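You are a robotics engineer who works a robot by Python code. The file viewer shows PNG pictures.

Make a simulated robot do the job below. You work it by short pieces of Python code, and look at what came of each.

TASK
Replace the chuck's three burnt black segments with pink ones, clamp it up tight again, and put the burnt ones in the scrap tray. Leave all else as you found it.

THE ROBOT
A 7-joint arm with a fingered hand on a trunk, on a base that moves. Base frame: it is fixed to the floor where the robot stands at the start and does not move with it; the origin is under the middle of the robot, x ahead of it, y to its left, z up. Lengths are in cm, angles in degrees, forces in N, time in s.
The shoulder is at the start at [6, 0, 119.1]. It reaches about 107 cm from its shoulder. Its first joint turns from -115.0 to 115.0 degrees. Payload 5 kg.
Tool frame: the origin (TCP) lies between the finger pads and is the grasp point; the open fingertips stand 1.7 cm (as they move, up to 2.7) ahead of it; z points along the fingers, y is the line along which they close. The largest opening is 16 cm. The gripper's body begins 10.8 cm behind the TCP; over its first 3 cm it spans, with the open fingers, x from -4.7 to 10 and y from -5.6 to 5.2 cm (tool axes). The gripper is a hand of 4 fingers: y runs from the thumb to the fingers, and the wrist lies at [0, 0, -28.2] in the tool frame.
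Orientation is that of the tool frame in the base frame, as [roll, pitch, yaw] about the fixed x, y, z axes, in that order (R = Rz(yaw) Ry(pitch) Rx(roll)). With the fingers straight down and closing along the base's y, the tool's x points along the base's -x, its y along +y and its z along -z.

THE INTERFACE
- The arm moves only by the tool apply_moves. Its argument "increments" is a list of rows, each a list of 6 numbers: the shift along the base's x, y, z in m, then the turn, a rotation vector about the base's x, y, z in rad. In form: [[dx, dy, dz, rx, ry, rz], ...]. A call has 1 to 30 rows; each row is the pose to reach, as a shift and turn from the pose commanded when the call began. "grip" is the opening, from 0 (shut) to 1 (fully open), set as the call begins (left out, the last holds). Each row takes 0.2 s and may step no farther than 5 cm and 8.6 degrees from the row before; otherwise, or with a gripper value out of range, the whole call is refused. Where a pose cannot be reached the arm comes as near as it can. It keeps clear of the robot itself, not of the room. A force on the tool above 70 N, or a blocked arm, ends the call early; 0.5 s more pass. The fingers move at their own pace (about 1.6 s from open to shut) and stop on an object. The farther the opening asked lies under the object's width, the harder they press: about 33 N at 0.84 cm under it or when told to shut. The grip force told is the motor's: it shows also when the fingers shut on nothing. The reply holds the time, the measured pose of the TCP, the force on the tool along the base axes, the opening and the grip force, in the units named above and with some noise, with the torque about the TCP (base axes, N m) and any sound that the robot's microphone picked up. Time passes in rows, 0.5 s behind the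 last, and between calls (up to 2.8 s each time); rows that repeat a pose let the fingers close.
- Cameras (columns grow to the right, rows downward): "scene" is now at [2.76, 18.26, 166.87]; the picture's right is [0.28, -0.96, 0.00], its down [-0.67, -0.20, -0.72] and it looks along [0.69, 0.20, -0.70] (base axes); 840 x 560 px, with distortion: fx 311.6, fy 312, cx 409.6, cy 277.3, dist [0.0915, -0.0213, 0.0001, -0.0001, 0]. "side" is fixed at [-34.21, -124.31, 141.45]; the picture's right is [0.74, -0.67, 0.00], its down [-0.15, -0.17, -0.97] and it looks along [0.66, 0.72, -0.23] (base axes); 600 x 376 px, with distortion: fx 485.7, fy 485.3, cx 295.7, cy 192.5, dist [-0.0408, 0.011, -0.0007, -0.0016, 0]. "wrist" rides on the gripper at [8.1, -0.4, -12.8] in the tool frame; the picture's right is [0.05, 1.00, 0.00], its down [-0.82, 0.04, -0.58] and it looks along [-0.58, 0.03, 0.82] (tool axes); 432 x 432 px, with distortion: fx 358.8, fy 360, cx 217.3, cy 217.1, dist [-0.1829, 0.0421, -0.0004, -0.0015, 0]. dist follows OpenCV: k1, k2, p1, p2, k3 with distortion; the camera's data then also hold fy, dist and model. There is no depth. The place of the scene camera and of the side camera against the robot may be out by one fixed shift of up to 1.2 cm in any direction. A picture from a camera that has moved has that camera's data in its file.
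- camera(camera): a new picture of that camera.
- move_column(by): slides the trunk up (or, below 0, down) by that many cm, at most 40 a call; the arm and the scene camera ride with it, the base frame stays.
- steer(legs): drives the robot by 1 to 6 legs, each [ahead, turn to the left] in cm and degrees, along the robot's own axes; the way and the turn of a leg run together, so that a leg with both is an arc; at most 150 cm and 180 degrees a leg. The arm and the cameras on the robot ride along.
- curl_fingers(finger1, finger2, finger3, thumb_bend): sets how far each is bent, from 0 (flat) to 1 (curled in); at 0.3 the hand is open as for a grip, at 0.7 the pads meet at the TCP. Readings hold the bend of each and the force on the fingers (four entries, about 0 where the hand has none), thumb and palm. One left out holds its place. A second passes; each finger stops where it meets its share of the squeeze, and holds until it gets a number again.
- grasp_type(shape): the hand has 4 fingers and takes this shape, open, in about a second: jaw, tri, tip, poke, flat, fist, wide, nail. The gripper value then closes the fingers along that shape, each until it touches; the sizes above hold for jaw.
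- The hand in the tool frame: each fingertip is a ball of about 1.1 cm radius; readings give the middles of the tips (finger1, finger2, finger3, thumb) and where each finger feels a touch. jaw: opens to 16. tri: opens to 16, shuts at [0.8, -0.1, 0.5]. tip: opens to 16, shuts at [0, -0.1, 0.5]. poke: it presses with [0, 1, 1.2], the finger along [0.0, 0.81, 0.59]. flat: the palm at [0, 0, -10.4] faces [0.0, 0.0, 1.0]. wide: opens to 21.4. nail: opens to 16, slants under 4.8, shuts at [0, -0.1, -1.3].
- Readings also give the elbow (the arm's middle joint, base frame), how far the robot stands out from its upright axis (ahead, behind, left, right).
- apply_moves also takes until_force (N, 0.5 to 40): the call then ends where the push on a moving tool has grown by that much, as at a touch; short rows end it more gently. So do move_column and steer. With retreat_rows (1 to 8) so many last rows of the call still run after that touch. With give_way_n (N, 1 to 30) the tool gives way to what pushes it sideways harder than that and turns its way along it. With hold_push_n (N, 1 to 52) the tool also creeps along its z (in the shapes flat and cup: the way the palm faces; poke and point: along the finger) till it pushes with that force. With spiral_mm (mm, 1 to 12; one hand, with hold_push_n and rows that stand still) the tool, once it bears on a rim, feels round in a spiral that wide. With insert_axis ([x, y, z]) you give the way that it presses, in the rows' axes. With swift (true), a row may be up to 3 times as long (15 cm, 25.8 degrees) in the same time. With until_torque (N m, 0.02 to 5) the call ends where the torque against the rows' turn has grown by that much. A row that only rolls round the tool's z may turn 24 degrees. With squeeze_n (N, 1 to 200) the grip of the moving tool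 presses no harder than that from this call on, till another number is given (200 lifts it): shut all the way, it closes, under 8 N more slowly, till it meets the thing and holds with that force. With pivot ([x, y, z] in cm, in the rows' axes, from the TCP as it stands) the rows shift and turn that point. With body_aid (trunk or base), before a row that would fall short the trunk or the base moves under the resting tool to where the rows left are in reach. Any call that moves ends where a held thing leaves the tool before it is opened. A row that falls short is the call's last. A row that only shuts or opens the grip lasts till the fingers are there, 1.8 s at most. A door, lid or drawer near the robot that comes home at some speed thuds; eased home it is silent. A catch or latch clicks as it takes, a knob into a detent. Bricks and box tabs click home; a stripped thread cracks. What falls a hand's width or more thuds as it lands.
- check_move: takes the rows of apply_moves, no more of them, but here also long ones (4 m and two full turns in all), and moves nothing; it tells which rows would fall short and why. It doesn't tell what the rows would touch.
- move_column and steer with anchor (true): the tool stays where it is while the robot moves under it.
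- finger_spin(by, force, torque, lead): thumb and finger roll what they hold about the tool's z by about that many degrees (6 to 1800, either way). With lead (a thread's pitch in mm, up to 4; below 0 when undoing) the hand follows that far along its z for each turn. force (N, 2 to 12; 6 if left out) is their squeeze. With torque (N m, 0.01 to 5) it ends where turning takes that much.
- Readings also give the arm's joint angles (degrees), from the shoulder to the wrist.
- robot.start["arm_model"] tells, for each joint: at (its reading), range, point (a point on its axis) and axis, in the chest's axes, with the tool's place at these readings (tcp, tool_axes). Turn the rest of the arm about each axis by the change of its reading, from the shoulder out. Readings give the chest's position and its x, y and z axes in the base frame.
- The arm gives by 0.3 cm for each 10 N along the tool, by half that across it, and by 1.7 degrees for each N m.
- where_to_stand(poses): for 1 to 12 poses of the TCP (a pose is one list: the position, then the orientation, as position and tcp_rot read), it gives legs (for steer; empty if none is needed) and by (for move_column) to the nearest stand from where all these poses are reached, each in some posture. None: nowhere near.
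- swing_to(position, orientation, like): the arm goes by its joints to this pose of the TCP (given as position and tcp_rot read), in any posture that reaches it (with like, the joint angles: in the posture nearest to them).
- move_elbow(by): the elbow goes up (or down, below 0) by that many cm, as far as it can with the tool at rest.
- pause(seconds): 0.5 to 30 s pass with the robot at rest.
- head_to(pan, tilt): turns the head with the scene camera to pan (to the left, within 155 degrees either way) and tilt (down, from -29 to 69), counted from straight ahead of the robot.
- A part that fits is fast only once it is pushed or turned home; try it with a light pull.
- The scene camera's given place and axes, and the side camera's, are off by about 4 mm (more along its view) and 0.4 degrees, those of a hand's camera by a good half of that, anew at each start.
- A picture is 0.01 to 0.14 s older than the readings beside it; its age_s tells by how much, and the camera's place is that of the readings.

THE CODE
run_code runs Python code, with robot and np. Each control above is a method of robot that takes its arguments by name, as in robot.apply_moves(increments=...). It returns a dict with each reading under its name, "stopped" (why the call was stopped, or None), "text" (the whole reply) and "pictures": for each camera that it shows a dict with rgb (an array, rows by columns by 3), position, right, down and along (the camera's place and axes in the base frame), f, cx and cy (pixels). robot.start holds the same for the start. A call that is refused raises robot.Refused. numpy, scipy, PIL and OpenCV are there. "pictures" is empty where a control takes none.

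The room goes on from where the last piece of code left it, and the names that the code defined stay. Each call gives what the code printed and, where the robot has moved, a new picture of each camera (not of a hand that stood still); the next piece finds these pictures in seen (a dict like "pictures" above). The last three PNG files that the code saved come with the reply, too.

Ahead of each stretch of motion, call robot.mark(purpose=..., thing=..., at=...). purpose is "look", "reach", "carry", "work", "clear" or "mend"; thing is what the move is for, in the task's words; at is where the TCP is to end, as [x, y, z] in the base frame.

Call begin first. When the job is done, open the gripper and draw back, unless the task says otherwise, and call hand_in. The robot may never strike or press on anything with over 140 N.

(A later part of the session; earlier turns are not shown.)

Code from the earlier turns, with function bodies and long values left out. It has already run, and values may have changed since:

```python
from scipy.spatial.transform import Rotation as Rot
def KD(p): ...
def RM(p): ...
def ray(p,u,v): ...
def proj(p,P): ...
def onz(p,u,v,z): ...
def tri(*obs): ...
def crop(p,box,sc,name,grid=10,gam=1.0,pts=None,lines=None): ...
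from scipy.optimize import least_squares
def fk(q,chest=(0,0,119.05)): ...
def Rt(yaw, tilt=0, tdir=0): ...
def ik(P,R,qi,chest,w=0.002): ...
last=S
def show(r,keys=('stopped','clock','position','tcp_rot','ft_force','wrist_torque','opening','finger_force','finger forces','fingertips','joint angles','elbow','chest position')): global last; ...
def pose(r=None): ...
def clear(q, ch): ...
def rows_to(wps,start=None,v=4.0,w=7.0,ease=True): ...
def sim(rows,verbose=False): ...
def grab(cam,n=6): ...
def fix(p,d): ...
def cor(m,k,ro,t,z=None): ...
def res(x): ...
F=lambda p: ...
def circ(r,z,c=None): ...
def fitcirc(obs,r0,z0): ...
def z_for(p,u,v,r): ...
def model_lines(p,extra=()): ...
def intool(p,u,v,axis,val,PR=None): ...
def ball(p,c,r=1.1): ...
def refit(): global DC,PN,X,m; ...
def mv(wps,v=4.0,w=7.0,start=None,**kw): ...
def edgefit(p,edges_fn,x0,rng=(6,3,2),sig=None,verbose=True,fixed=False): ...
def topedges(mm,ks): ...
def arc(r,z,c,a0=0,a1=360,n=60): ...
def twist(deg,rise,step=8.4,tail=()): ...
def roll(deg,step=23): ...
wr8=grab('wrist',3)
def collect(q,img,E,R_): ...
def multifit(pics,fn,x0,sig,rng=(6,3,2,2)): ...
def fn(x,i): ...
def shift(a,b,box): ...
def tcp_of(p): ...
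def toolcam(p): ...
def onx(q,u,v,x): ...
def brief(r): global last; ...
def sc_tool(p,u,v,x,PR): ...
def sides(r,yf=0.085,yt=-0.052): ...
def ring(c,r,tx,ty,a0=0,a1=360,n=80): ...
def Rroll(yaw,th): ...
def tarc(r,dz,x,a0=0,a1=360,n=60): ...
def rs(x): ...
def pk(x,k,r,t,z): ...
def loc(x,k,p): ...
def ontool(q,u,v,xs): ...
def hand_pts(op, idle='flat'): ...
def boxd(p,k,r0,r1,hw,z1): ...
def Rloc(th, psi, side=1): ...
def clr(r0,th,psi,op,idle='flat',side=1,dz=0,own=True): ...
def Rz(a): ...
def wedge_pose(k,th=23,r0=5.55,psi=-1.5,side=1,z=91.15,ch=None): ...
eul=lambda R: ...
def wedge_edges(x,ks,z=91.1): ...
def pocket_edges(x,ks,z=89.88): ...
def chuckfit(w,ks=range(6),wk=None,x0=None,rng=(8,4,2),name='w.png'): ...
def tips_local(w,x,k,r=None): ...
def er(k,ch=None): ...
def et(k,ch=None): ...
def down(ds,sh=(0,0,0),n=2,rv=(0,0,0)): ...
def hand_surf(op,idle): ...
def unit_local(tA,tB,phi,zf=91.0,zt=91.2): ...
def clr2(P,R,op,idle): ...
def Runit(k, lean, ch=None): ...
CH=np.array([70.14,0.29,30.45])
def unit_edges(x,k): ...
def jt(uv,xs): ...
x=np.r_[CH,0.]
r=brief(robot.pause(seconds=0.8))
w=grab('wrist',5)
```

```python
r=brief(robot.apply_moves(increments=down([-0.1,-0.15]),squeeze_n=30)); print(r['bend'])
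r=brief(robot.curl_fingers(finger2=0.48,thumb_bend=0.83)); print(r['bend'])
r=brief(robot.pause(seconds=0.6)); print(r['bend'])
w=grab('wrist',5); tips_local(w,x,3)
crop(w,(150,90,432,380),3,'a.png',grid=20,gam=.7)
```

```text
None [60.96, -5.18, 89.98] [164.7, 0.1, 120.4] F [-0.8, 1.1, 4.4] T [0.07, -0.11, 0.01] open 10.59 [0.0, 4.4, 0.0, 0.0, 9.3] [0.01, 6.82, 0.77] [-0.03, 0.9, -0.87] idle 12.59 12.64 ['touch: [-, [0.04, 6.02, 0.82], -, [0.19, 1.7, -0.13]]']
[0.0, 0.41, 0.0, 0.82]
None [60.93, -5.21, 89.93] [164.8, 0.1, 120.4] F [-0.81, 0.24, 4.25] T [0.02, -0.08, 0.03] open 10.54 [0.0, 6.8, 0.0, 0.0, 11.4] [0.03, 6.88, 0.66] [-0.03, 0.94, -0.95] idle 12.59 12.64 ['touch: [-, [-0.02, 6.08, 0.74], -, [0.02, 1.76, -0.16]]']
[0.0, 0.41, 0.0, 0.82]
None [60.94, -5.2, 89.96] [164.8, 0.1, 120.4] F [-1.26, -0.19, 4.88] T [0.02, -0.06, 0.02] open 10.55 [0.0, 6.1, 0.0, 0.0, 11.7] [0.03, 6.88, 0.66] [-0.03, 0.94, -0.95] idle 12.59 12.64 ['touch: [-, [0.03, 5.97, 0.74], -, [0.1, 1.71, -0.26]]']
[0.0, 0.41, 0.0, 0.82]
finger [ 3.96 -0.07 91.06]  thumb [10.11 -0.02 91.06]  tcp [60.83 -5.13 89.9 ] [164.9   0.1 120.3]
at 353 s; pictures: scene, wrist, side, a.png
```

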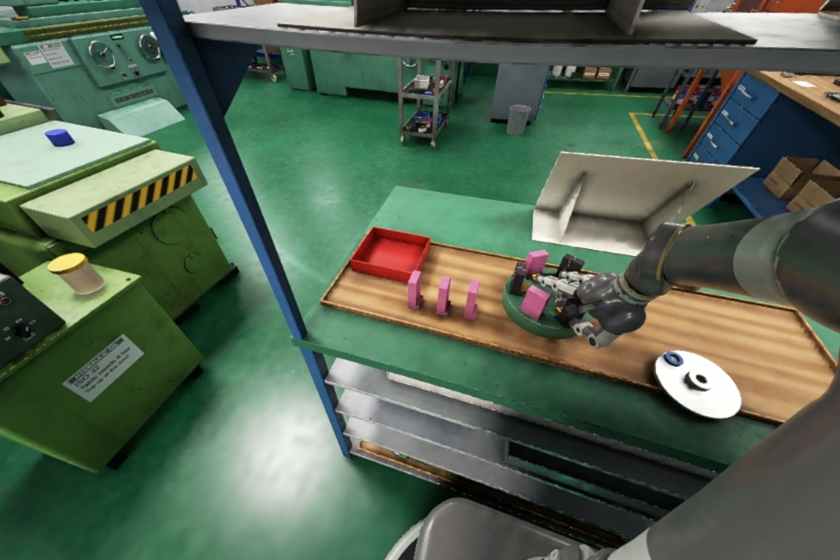

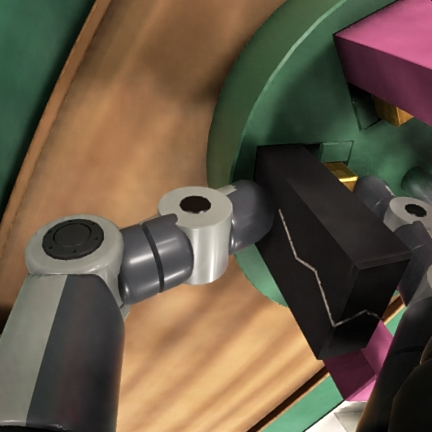

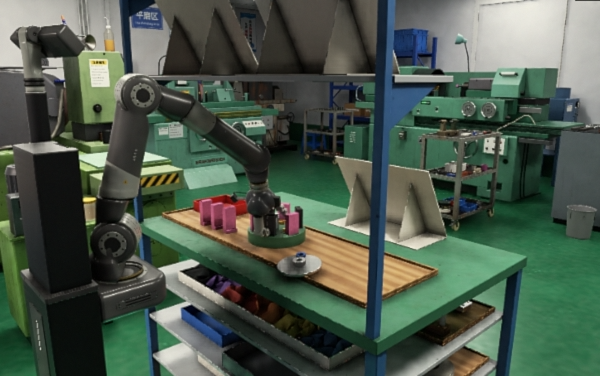

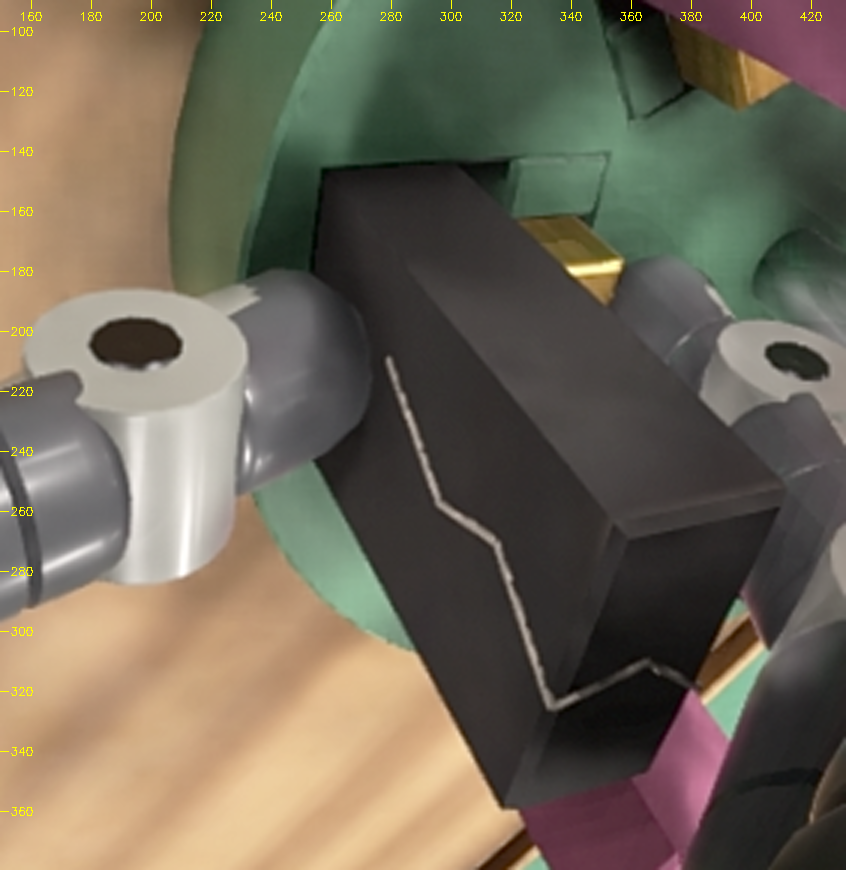

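```python
robot.mark(purpose='carry',thing='near burnt segment with its wedge',at=[74,-22,88])
r=brief(robot.apply_moves(increments=down([-.2,-.5,-.9,-1.3,-1.7,-1.7,-1.7,-1.7]))); print(r['bend'])
w=grab('wrist',5); tips_local(w,x,3)
crop(w,(150,90,432,380),3,'a.png',grid=20,gam=.7)
crop(grab('side',8),(235,175,310,250),11,'sd.png',gam=.7)
crop(grab('scene',6),(520,245,680,375),6,'s.png',gam=.7)
```

```text
None [60.91, -5.14, 91.54] [165.0, -0.1, 120.3] F [-1.15, -0.59, 0.15] T [-0.02, -0.06, 0.0] open 10.54 [0.1, 0.0, 0.1, 0.0, 1.5] [-0.06, 5.43, 0.81] [-0.03, 0.94, -0.95] idle 12.59 12.64 ['touch: [-, -, -, [-0.06, 2.08, -0.54]]']
[0.0, 0.48, 0.0, 0.82]
finger [ 5.19 -0.01 92.07]  thumb [ 9.98 -0.04 92.61]  tcp [60.93 -5.04 91.45] [165.    0.  120.4]
at 355 s; pictures: scene, wrist, side, a.png, sd.png, s.png
```

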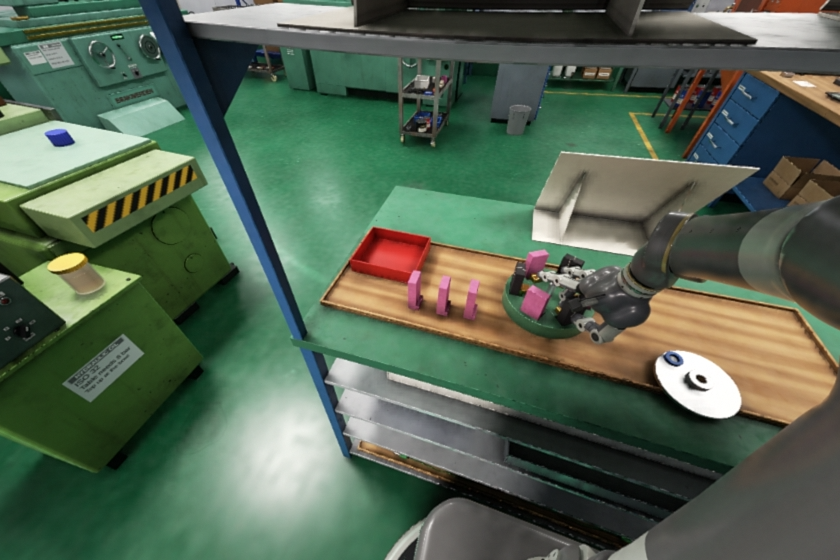

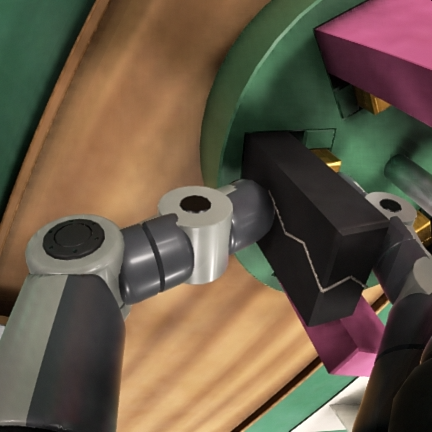

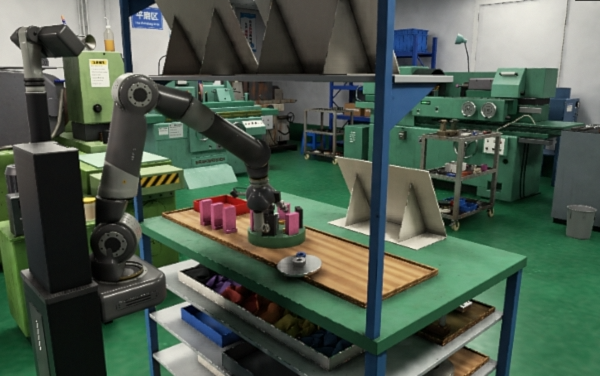

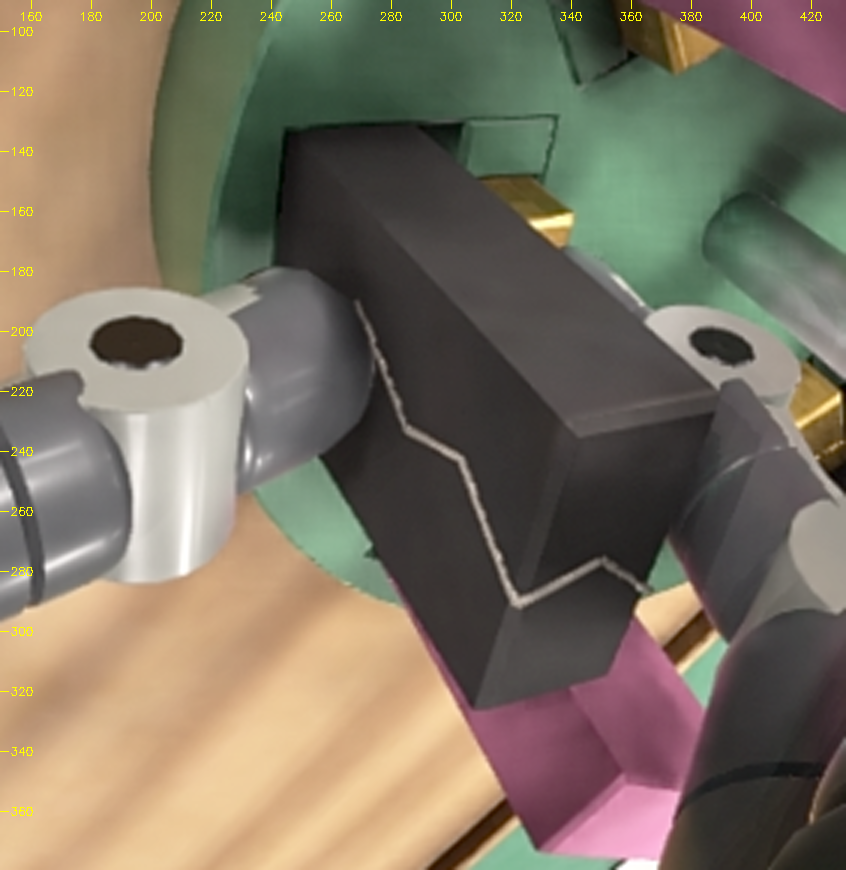

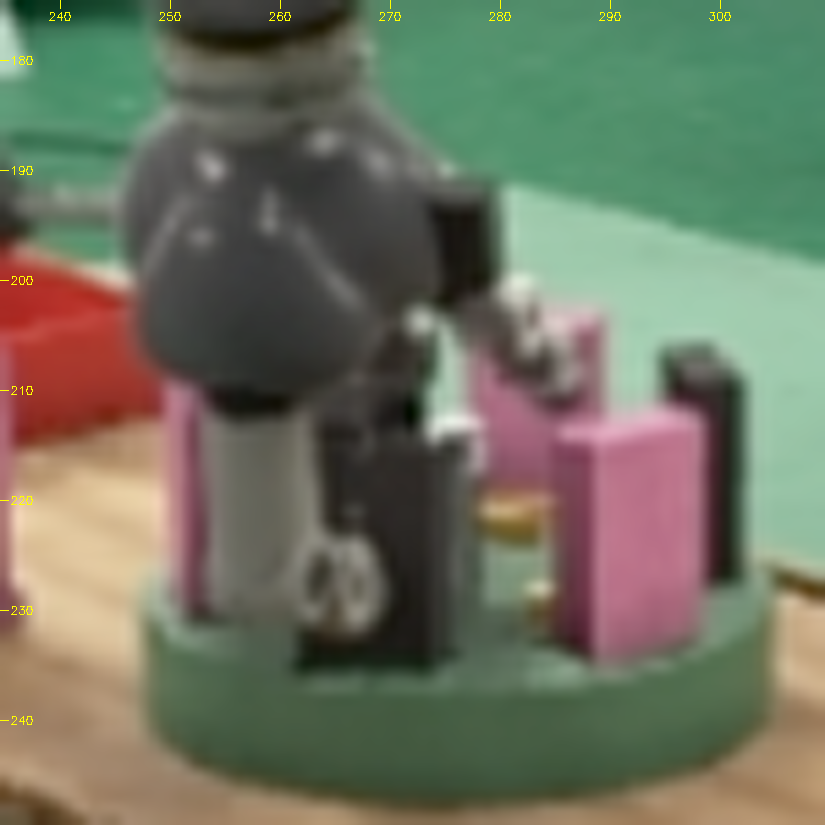

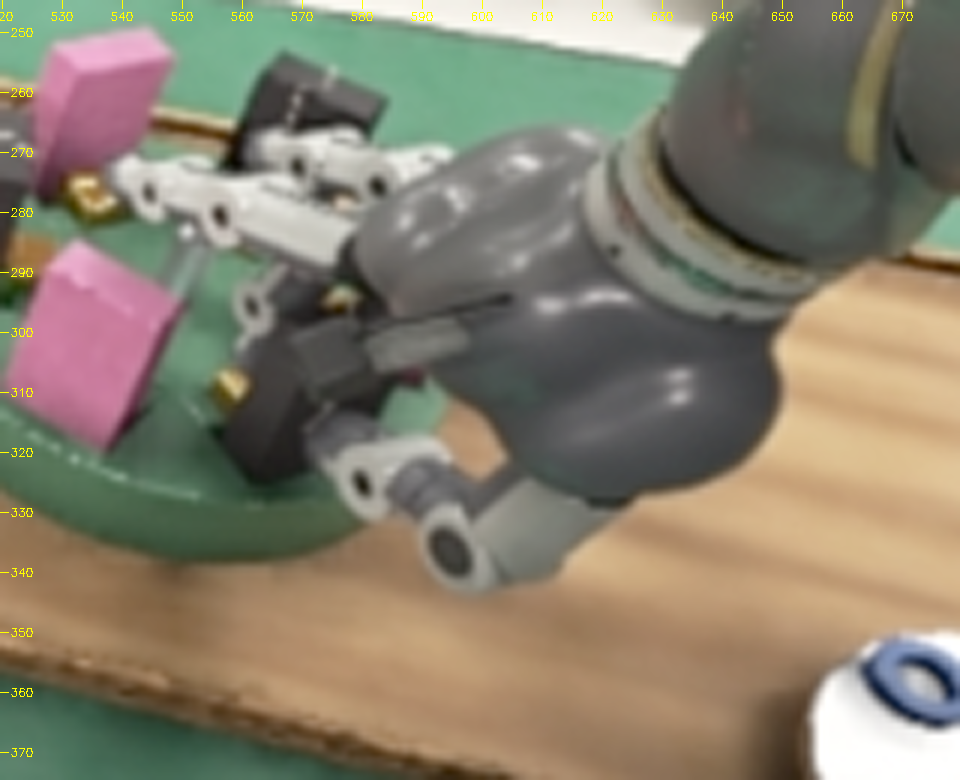

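```python
s=grab('scene',16); sd=grab('side',16)
crop(s,(400,262,490,328),11,'s.png',grid=5,gam=.8)
crop(sd,(192,192,244,240),18,'sd.png',grid=5,gam=.8)
crop(wr8,(230,280,380,432),6,'a.png',grid=10,gam=.7)
```

```text
at 355 s; pictures: s.png, sd.png, a.png
```

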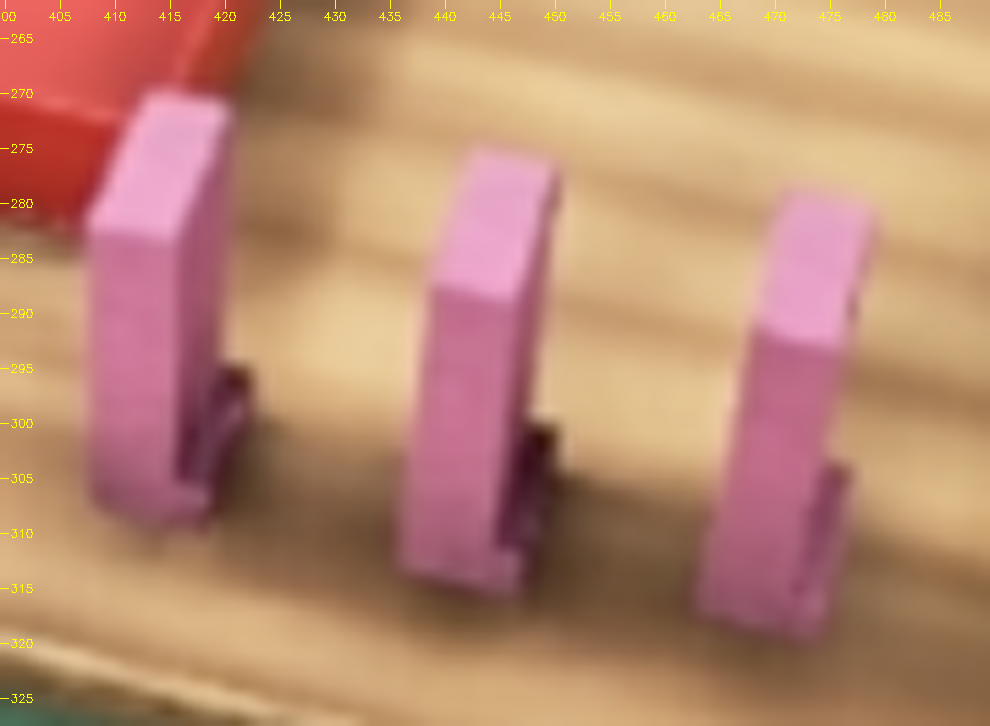

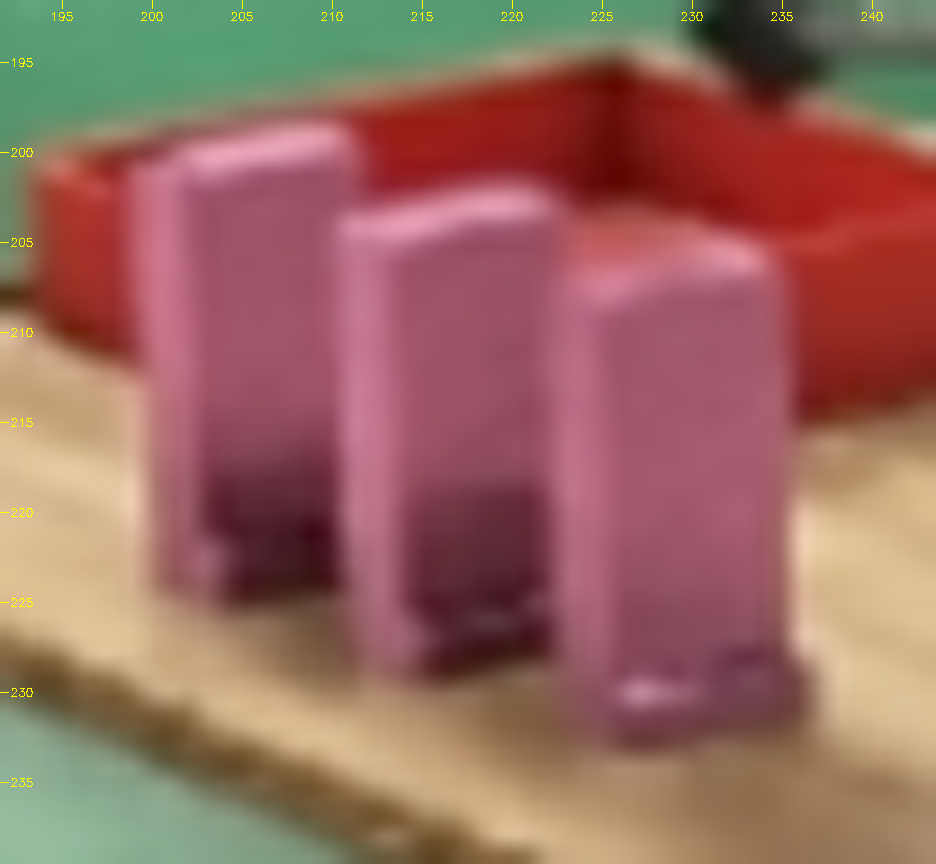

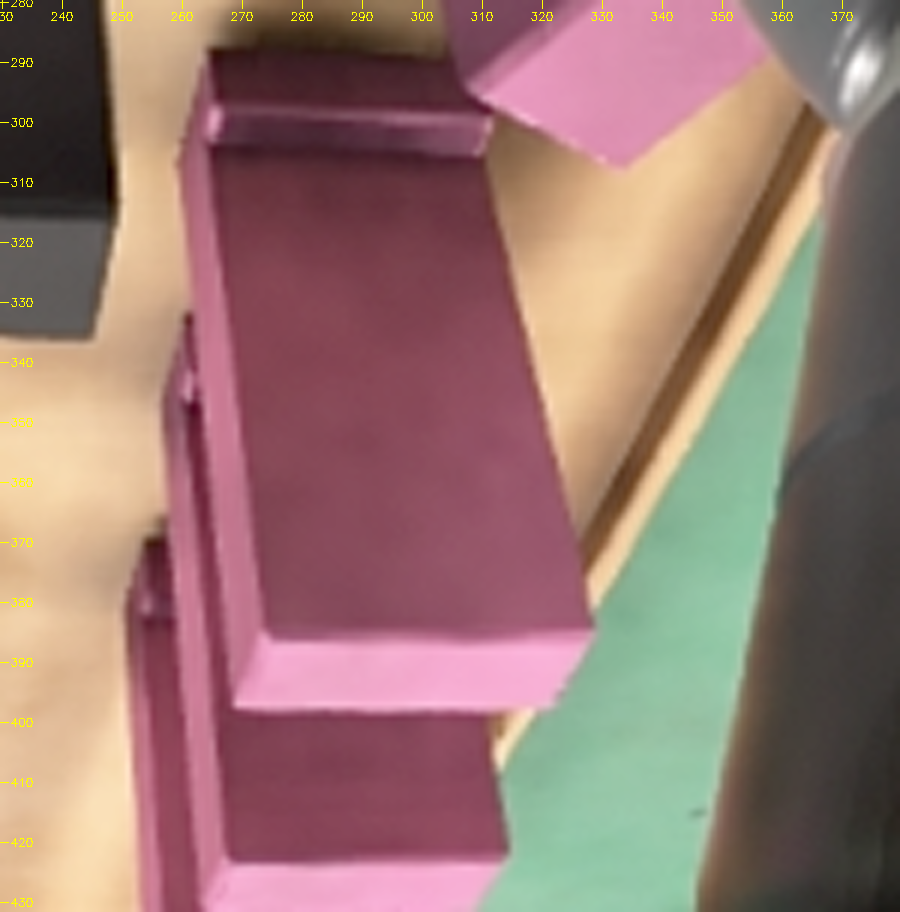

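```python
q=F(wr8)
def segpt(x,a,b,c):
    # x: cx,cy,yaw(toe direction),zbottom ; a: toward toe from the middle, b: sideways, c: height
    t=np.radians(x[2]); return np.array([x[0]+a*np.cos(t)-b*np.sin(t),x[1]+a*np.sin(t)+b*np.cos(t),x[3]+c])
def f(v):
    x=np.r_[v[:3],v[3]]; H,td,th=v[4:7]
    obs=[((1,-2.2,H),(273,384.5)),((1,2.2,H),(328.7,384.3)),((-1,-2.2,H),(268.3,397.5)),((-1,2.2,H),(322,397.3)),((1+td,-2.2,0),(264,287.5)),((1+td,-2.2,th),(264.7,298)),((1+td,2.2,th),(312,299.3)),((1,-2.2,th),(264,304)),((1,2.2,th),(310,305.7)),((-1,-2.2,0),(259.3,306))]
    return np.r_[np.concatenate([proj(q,segpt(x,*p)[None])[0]-uv for p,uv in obs]),(v[3]-86.0)*3]
so=least_squares(f,[62.3,18.1,-90,86,9.4,.6,1.0]); print(so.x.round(2),np.round(so.fun,1))
q=F(s)
def f2(v):
    x=np.r_[v[:3],86.0]; H,td,th=v[3:6]
    obs=[((1,-2.2,H),(446.3,288.7)),((-1,-2.2,H),(438.7,287.2)),((1,2.2,H),(450.3,276.3)),((-1,2.2,H),(442.7,274.8)),((-1,-2.2,0),(435.7,314)),((1+td,-2.2,0),(446.5,316.3)),((1+td,-2.2,th),(447,311.8)),((1,-2.2,th),(444.6,311.5)),((1+td,2.2,th),(450.3,300.3))]
    return np.concatenate([proj(q,segpt(x,*p)[None])[0]-uv for p,uv in obs])
so2=least_squares(f2,[61.5,24.8,-90,9.4,.6,1.0]); print(so2.x.round(2),np.round(so2.fun,1))
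```

```text
[  61.77   19.47 -261.36   85.21    9.58   -2.43    0.04] [ -0.1  14.2  -4.1  10.3   5.3 -10.4   5.8 -14.5  -1.    8.1  -1.6  -2.1
  -4.7  -6.5  -1.    7.9  -4.6   3.2   3.7  -7.5  -2.4]
[ 61.89  24.6  -90.22   9.67   0.71   1.55] [ 0.6  0.3 -0.4  0.   0.3 -0.1 -0.3 -0.2  0.2 -0.1 -0.1  0.  -0.   0.6
 -0.5  0.2  0.1 -0.8]
at 355 s; pictures: none, as the robot has not moved
```

```python
q=F(wr8)
def f(v):
    x=np.r_[v[:3],v[3]]; H,td,th=v[4:7]
    obs=[((1,2.2,H),(273,384.5)),((1,-2.2,H),(328.7,384.3)),((-1,2.2,H),(268.3,397.5)),((-1,-2.2,H),(322,397.3)),((1+td,2.2,0),(264,287.5)),((1+td,2.2,th),(264.7,298)),((1+td,-2.2,th),(312,299.3)),((1,2.2,th),(264,304)),((1,-2.2,th),(310,305.7)),((-1,2.2,0),(259.3,306))]
    return np.r_[np.concatenate([proj(q,segpt(x,*p)[None])[0]-uv for p,uv in obs]),(v[3]-86.0)*3]
so=least_squares(f,[62.3,18.1,-90,86,9.4,.6,1.0]); print(so.x.round(2),np.round(so.fun,1))
```

```text
[ 62.3   18.15 -90.17  86.     9.51   0.78   1.39] [ 0.3  0.2  0.2  0.3  0.4 -0.2 -0.2 -0.3 -0.5 -0.6  0.3  0.1 -0.   0.4
 -0.4 -0.2 -0.  -0.3 -0.2  0.6 -0. ]
at 355 s; pictures: none, as the robot has not moved
```

```python
PS=np.r_[CH[:2],0]+7.95*er(3)+[0,0,93.45]
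robot.mark(purpose='mend',thing='grip on the near burnt segment',at=[float(a) for a in PS])
R3=Runit(3,0)
P0,R0=pose()
T1=PS+1.55*er(3)
rows=rows_to([(T1,R3)],v=1.0,w=3.5); sim(rows)
r=brief(robot.apply_moves(increments=rows,grip=0.55,squeeze_n=25)); print(r['shape'],r['fingertips'])
P0,R0=pose()
r=brief(robot.apply_moves(increments=down([0,0,0,0],-1.55*er(3),2),grip=0.21))
w=grab('wrist',5); x=edgefit(w,lambda x:unit_edges(x,3),np.r_[CH,0],rng=(10,4,2),sig=[1,1,.02,1]); tips_local(w,x,3)
crop(w,(0,0,432,432),2,'a.png',grid=20,gam=.7)
```

```text
n 7 end q [ 23.  13.  21. 105. -26.  74. -52.] max err 0.0 min shelf gap 6.5
None [62.03, -4.49, 93.36] [179.9, -0.1, 120.2] F [0.4, -0.1, 0.0] T [-0.02, 0.01, 0.01] open 8.85 [0.0, 0.0, 0.0, 0.0, 0.0] [-0.02, 5.49, 0.61] [-0.03, -5.66, 0.43] idle 12.46 12.42 []
tip [[2.97, 12.46, -1.4], [-0.02, 5.49, 0.61], [-3.01, 12.42, -1.52], [-0.03, -5.66, 0.43]]
None [63.28, -3.72, 93.47] [179.9, -0.1, 120.3] F [0.12, -0.13, 0.06] T [-0.02, -0.01, -0.02] open 3.37 [0.0, 0.0, 0.1, 0.0, 0.1] [0.0, 2.14, 0.36] [-0.03, -2.75, 0.27] idle 12.31 12.36 []
edgefit [70.237  0.268 30.449 -0.14 ] n 41 / 59 med 0.33
finger [ 5.94 -0.22 93.15]  thumb [10.83 -0.21 93.25]  tcp [63.16 -3.63 93.37] [-179.9   -0.1  120.2]
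at 359 s; pictures: scene, wrist, side, a.png
```

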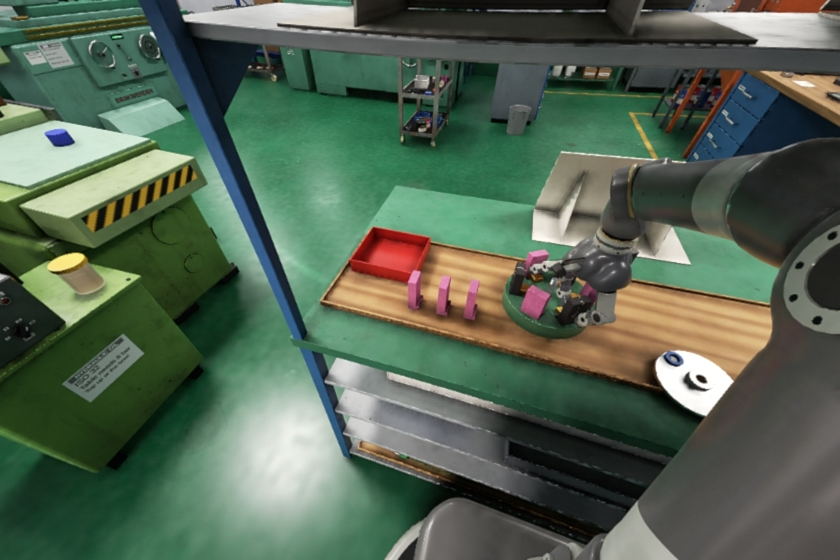

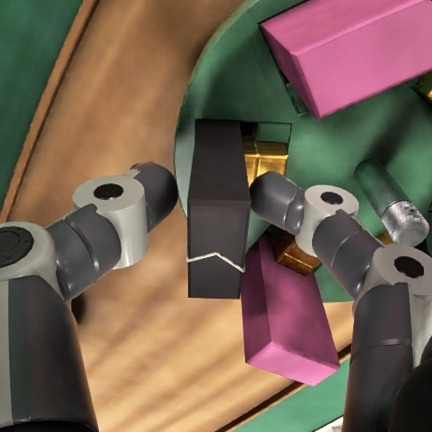

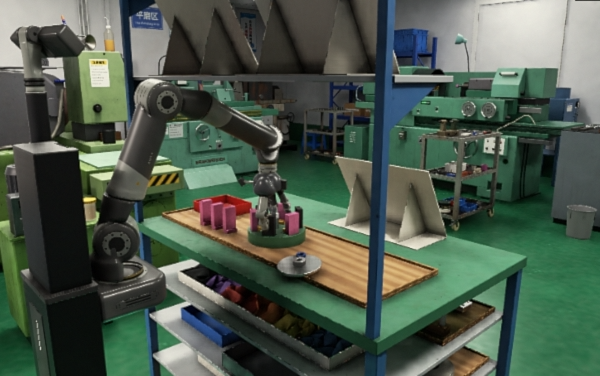

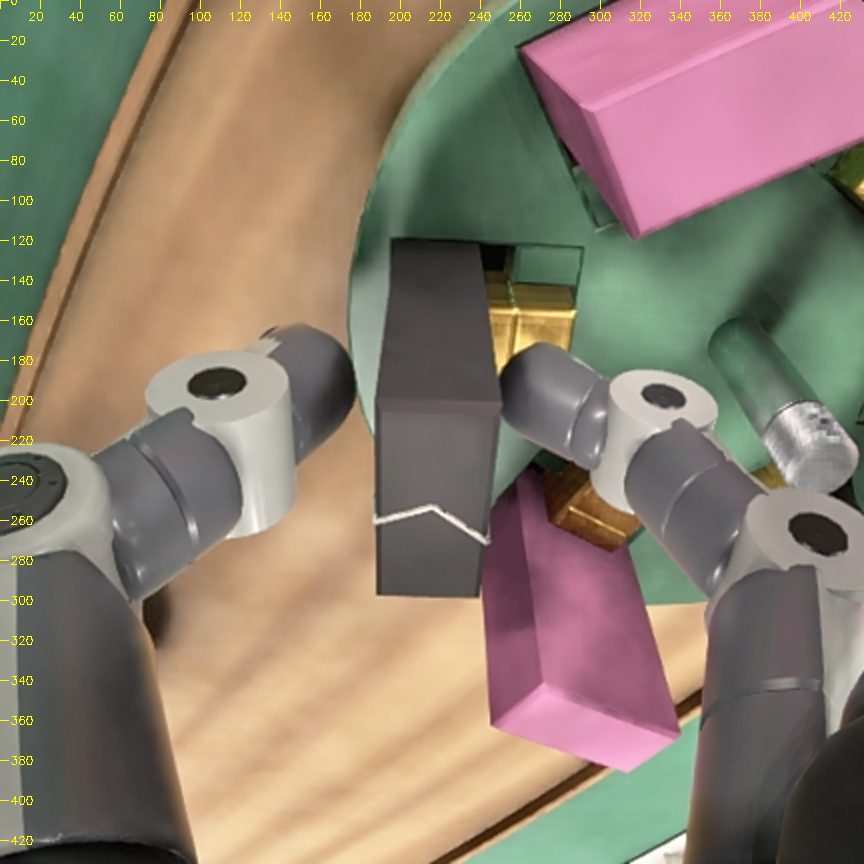

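```python
HS=9.55
def Rseg(k,th=0,ch=None):
    # columns: toward toe, sideways, up ; th = tilt of the top outward
    e=er(k,ch); t=et(k,ch); return Rot.from_rotvec(t*np.radians(th)).as_matrix()@np.c_[-e,-t,[0,0,1]]
def seg_edges(O,Rs,near,lo=3.0,bottom=False):
    p=lambda a,b,c:O+Rs@np.array([a,b,c]); b=2.2*near
    E=[(p(1,2.2,HS),p(1,-2.2,HS)),(p(-1,2.2,HS),p(-1,-2.2,HS)),(p(1,-b,HS),p(-1,-b,HS)),(p(1,b,HS),p(-1,b,HS)),(p(1,b,lo),p(1,b,HS)),(p(-1,b,lo),p(-1,b,HS))]
    if bottom: E+=[(p(-1,b,0),p(1.75,b,0)),(p(-1,b,0),p(-1,b,lo))]
    return E
def segfit(w,O,Rs,lo=3.0,bottom=False,rng=(8,4,2),sig=(1,1,1,8,8,8)):
    near=np.sign((w['position']-O)@Rs[:,1]); M=O+Rs@[0,0,6.0]
    def pp(v):
        R_=Rs@Rot.from_rotvec(np.radians(v[3:])).as_matrix(); return M+v[:3]-R_@[0,0,6.0],R_
    v=edgefit(w,lambda v:seg_edges(*pp(v),near,lo,bottom),np.zeros(6),rng=rng,sig=sig,verbose=True)
    O2,R2=pp(v); return O2,R2,seg_edges(O2,R2,near,lo,bottom)
def seg_report(O,Rs,x,k):
    e=er(k,x); t=et(k,x); u=Rs[:,2]
    print('toe-bottom edge',loc(x,k,O+Rs@[1.75,0,0]-[0,0,x[3]]),'tilt out %.1f side %.1f yaw %.1f'%(np.degrees(np.arctan2(u@e,u[2])),np.degrees(np.arcsin(u@t)),np.degrees(np.arcsin(-Rs[:,0]@t))))
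O,Rs,E=segfit(w,pk(x,3,7.95,-.1,87.4+x[3]),Rseg(3)); seg_report(O,Rs,x,3)
r=brief(robot.apply_moves(increments=down([0.05]*5,0.12*et(3),1),grip=0.0))
robot.mark(purpose='carry',thing='near burnt segment with its wedge',at=[72,-22,92.3])
w=grab('wrist',4); x=edgefit(w,lambda x:unit_edges(x,3),np.r_[CH,0],rng=(10,4,2),sig=[1,1,.02,1]); tips_local(w,x,3)
O,Rs,E=segfit(w,pk(x,3,7.95,-.1,87.4+x[3]),Rseg(3)); seg_report(O,Rs,x,3)
P,R=tcp_of(w); Ot,Rst=R.T@(O-P),R.T@Rs; print(Ot.round(2),Rst.round(3))
crop(w,(130,60,400,320),3,'a.png',grid=20,gam=.7,lines=[proj(F(w),np.array(e)) for e in E+unit_edges(x,3)])
```

```text
edgefit [-0.043 -0.085  0.11  -0.526 -0.001  0.353] n 48 / 48 med 0.23
toe-bottom edge [ 6.28 -0.   87.51] tilt out 0.0 side -0.5 yaw 0.4
None [63.44, -3.79, 93.37] [179.9, -0.1, 120.3] F [0.24, 0.13, 0.08] T [0.03, 0.0, 0.03] open 1.66 [0.0, 22.5, 0.0, 0.0, 21.9] [-0.04, 1.69, 0.65] [0.06, -2.01, 0.34] idle 10.39 10.22 ['touch: [-, [-0.03, 0.99, 0.71], -, [-0.01, -0.98, 0.35]]']
edgefit [70.032  0.349 30.453  0.16 ] n 47 / 59 med 0.52
finger [ 6.27  0.1  92.32]  thumb [ 9.97 -0.01 92.63]  tcp [63.2  -3.73 93.13] [-180.    -0.1  120.3]
edgefit [ 0.146 -0.168 -0.277 -0.599  0.686  0.08 ] n 46 / 48 med 0.2
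toe-bottom edge [ 6.23  0.18 87.1 ] tilt out -0.7 side -0.6 yaw 0.1
[-0.14 -0.02  5.85] [[ 0.003  1.     0.013]
 [ 1.    -0.003  0.011]
 [ 0.011  0.013 -1.   ]]
at 361 s; pictures: scene, wrist, side, a.png
```

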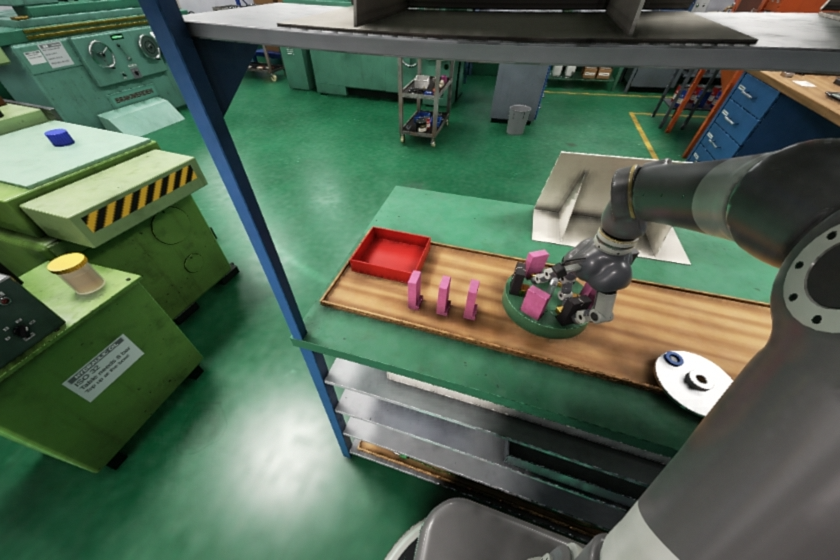

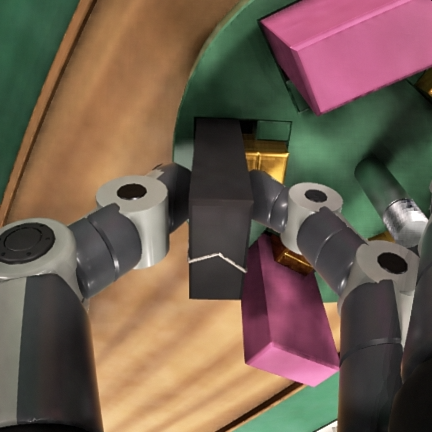

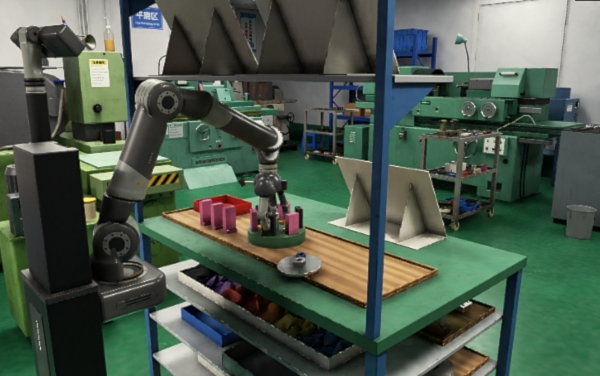

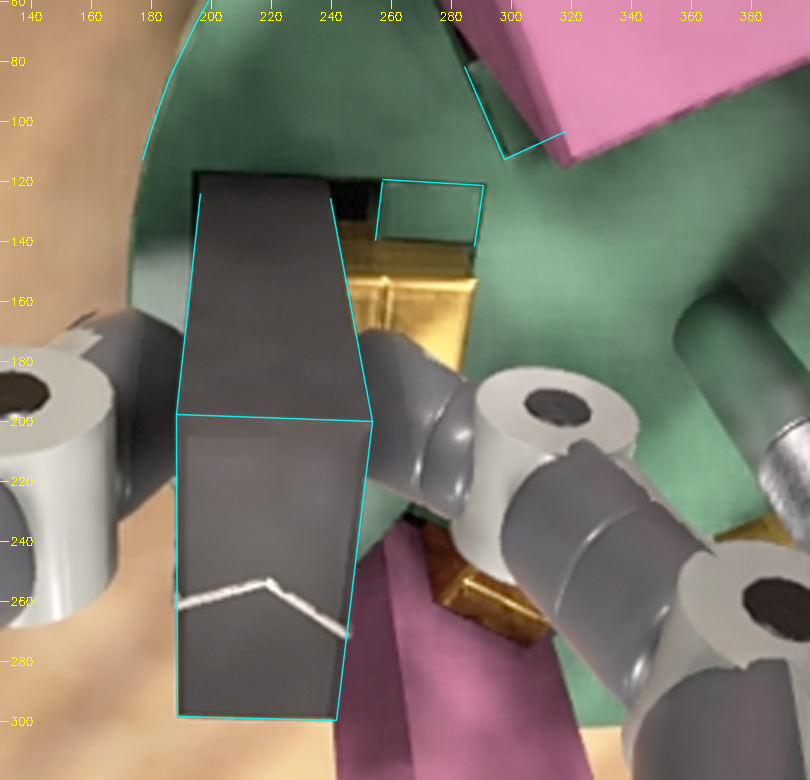

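```python
def scoop_rows(k,steps,inw=0.0):
    return [[float(a) for a in np.r_[(np.array([0,0,l])-inw*er(k))/100,et(k)*np.radians(t)]] for l,t in steps]
toe_t=np.array([-0.14,1.73,5.87])
P0,R0=pose()
rows=scoop_rows(3,[(0.2,0.8),(0.45,2.5),(0.75,4.7),(1.05,7),(1.3,8.8),(1.5,10),(1.5,10),(1.5,10)],0.04)
r=brief(robot.apply_moves(increments=rows,pivot=[float(a) for a in R0@toe_t],until_force=14))
w=grab('wrist',5); x=edgefit(w,lambda x:unit_edges(x,3),np.r_[CH,0],rng=(10,4,2),sig=[1,1,.02,1]); tips_local(w,x,3)
P,R=tcp_of(w)
O,Rs,E=segfit(w,P+R@Ot,R@Rst); seg_report(O,Rs,x,3)
crop(w,(130,60,400,320),3,'a.png',grid=20,gam=.7,lines=[proj(F(w),np.array(e)) for e in E+unit_edges(x,3)])
crop(w,(200,80,330,200),7,'b.png',grid=10,gam=.6)
crop(grab('scene',8),(530,265,630,345),9,'s.png',gam=.7)
```

```text
stopped in row 7: the force on the tool changed by as much as was asked; the commanded pose now lies on the row's line, as far along as the tool got [62.94, -4.17, 93.82] [171.0, 0.1, 120.4] F [2.3, 2.0, -3.7] T [0.0, -0.06, 0.01] open 1.46 [0.0, 24.3, 0.1, 0.0, 21.1] [0.02, 1.94, 0.67] [-0.02, -1.78, 0.34] idle 10.7 9.45 ['touch: [-, [0.02, 1.06, 0.62], -, [-0.01, -0.79, 0.4]]']
edgefit [70.134  0.169 30.452  0.225] n 45 / 59 med 0.25
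finger [ 6.5  -0.04 93.32]  thumb [10.23 -0.   93.06]  tcp [62.78 -4.13 93.9 ] [171.1   0.1 120.5]
edgefit [-0.5    0.799  0.687  8.354  2.787  2.401] n 32 / 48 med 0.25
toe-bottom edge [ 6.23 -1.77 88.77] tilt out 5.3 side 7.5 yaw 2.8
at 363 s; pictures: scene, wrist, side, a.png, b.png, s.png
```

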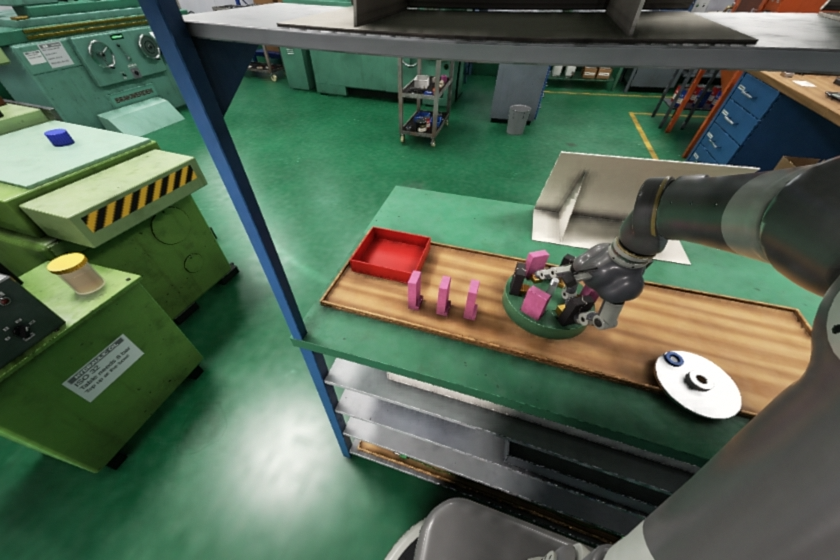

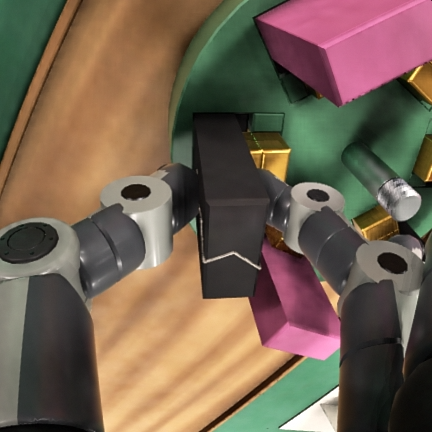

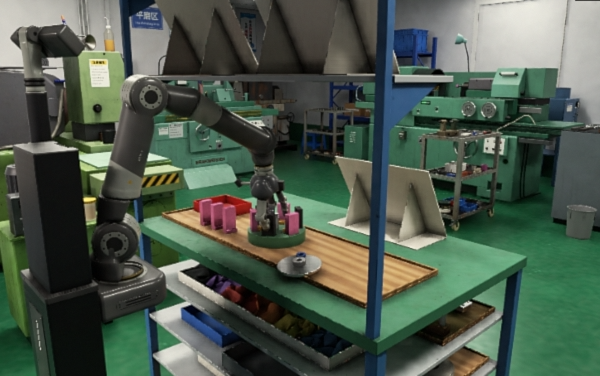

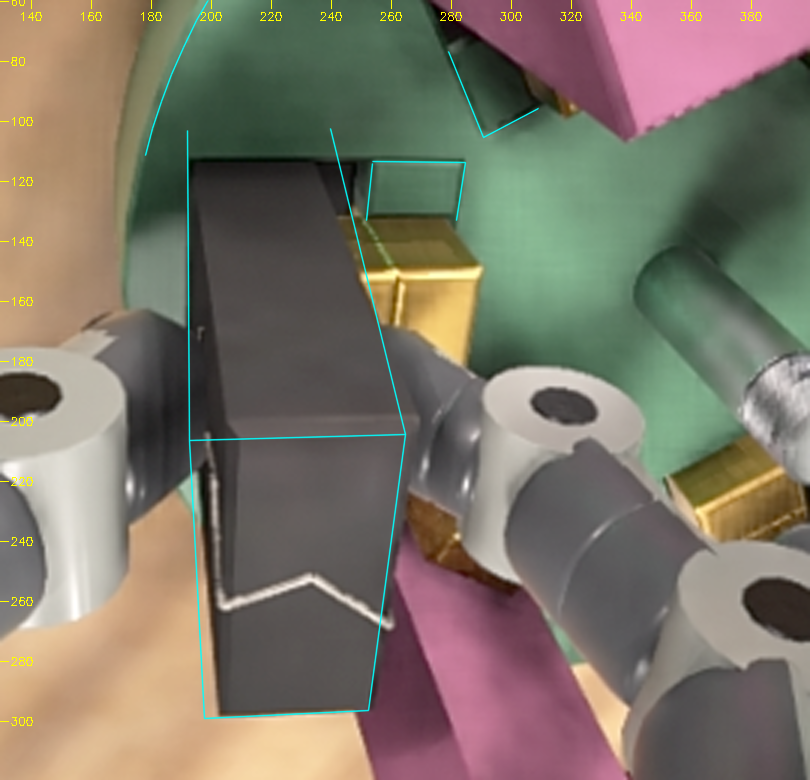

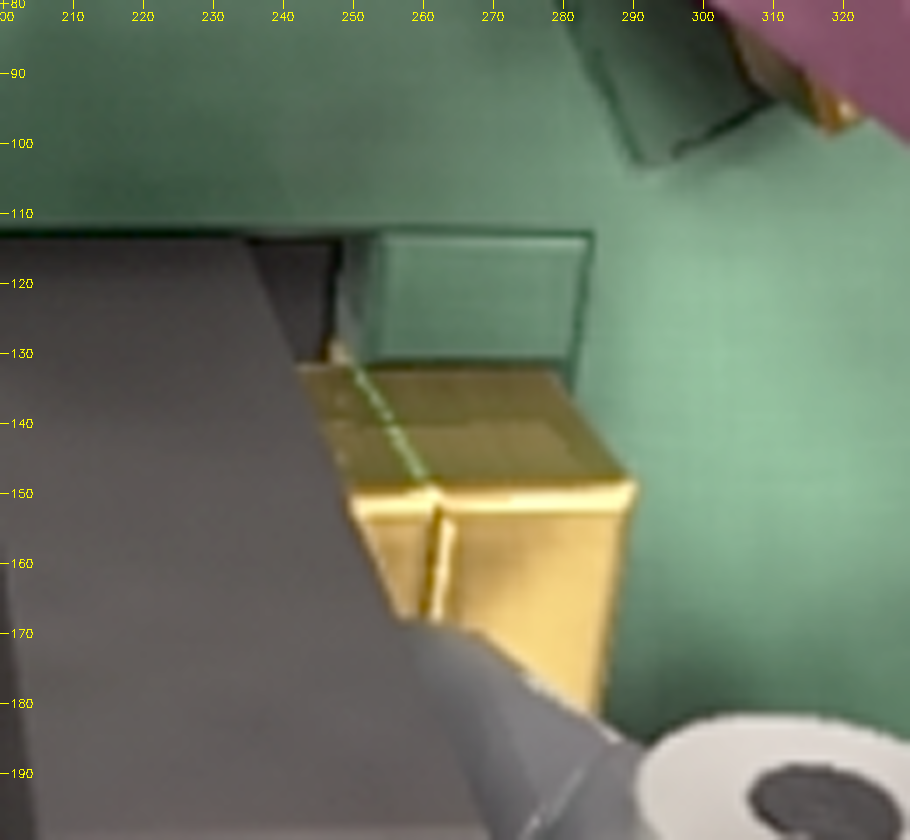

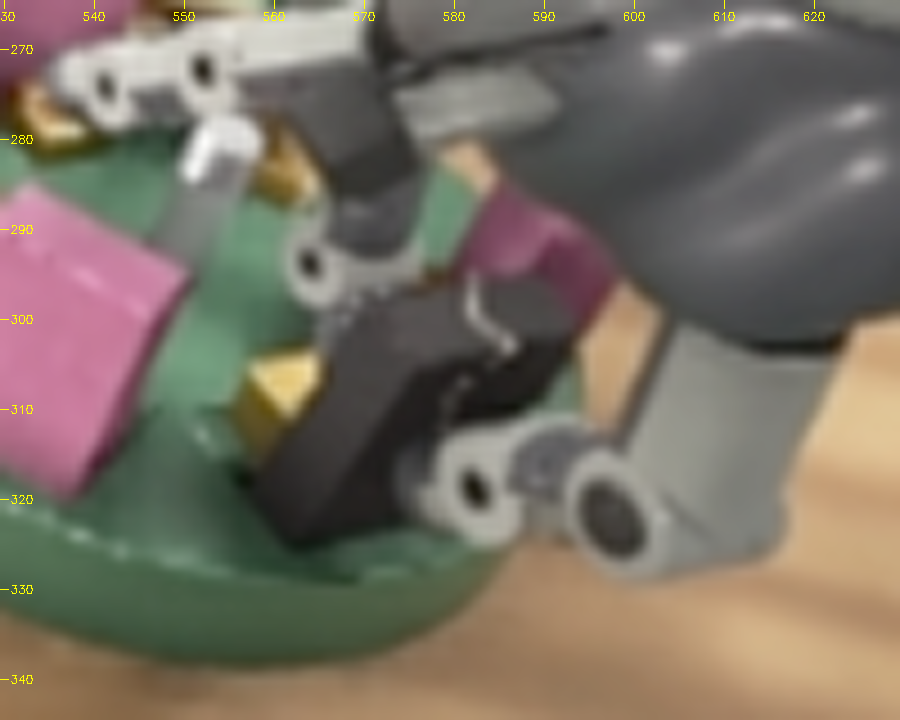

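```python
def ptfit(w,O,Rs,obs,sig=(2,2,2,20,3,20),lines=()):
    q=F(w); M=O+Rs@[0,0,6.0]
    def pp(v):
        R_=Rs@Rot.from_rotvec(np.radians(v[3:])).as_matrix(); return M+v[:3]-R_@[0,0,6.0],R_
    def f(v):
        O_,R_=pp(v); res=[proj(q,(O_+R_@np.array(p))[None])[0]-uv for p,uv in obs]
        for p0,p1,uv in lines:
            a,b=proj(q,np.array([O_+R_@np.array(p0),O_+R_@np.array(p1)])); n=np.array([-(b-a)[1],(b-a)[0]]); res.append([(np.array(uv)-a)@n/np.linalg.norm(n)])
        return np.r_[np.concatenate(res),v/np.array(sig)]
    so=least_squares(f,np.zeros(6)); print('res',np.round(so.fun[:-6],1)); return pp(so.x)
O,Rs=ptfit(w,P+R@Ot,R@Rst,[((1,2.2,HS),(268.5,197.5)),((-1,-2.2,HS),(202.5,298.5)),((1,-2.2,HS),(253,297))],sig=(2,2,2,1,20,2),lines=[((1,2.2,0),(1,2.2,3),(234.5,113.5)),((-1,2.2,0),(-1,2.2,3),(194.5,114)),((1,2.2,2),(1,2.2,5),(249.5,151))])
seg_report(O,Rs,x,3); seg_report(O,Rs,np.r_[CH,0],3)
O,Rs,E=segfit(w,O,Rs,lo=1.5,rng=(3,2),sig=(1,1,1,1,8,2)); seg_report(O,Rs,x,3)
q=F(w)
def ont(q,u,v,x,k,t):
    o,d=ray(q,u,v); n=et(k,x); c=np.r_[x[:2],0]; return loc(x,k,o+d*(t-(o-c)@n)/(d@n)-[0,0,x[3]])
for nm,uv in [('wedge top in',(290.5,148.5)),('wedge top mid',(262,149)),('wedge in at rim',(278.5,131.5)),('leg out low',(247.5,129))]: print(nm,ont(q,*uv,x,3,-1.2))
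crop(w,(130,60,400,320),3,'a.png',grid=20,gam=.7,lines=[proj(F(w),np.array(e)) for e in E])
```

```text
res [-0.   0.3 -0.8  0.1  0.8 -0.4 -0.3  0.2  0.1]
toe-bottom edge [ 6.12  0.15 87.9 ] tilt out 3.8 side -0.9 yaw 0.2
toe-bottom edge [ 6.18  0.25 88.13] tilt out 3.8 side -0.9 yaw 0.2
edgefit [-0.176  0.081  0.117  0.943  0.686 -1.468] n 43 / 48 med 0.27
toe-bottom edge [ 6.3  -0.06 87.99] tilt out 3.2 side 0.0 yaw -1.3
wedge top in [ 4.64 -1.2  91.55]
wedge top mid [ 6.06 -1.2  91.58]
wedge in at rim [ 4.57 -1.2  89.42]
leg out low [ 6.17 -1.2  89.07]
at 363 s; pictures: a.png
```

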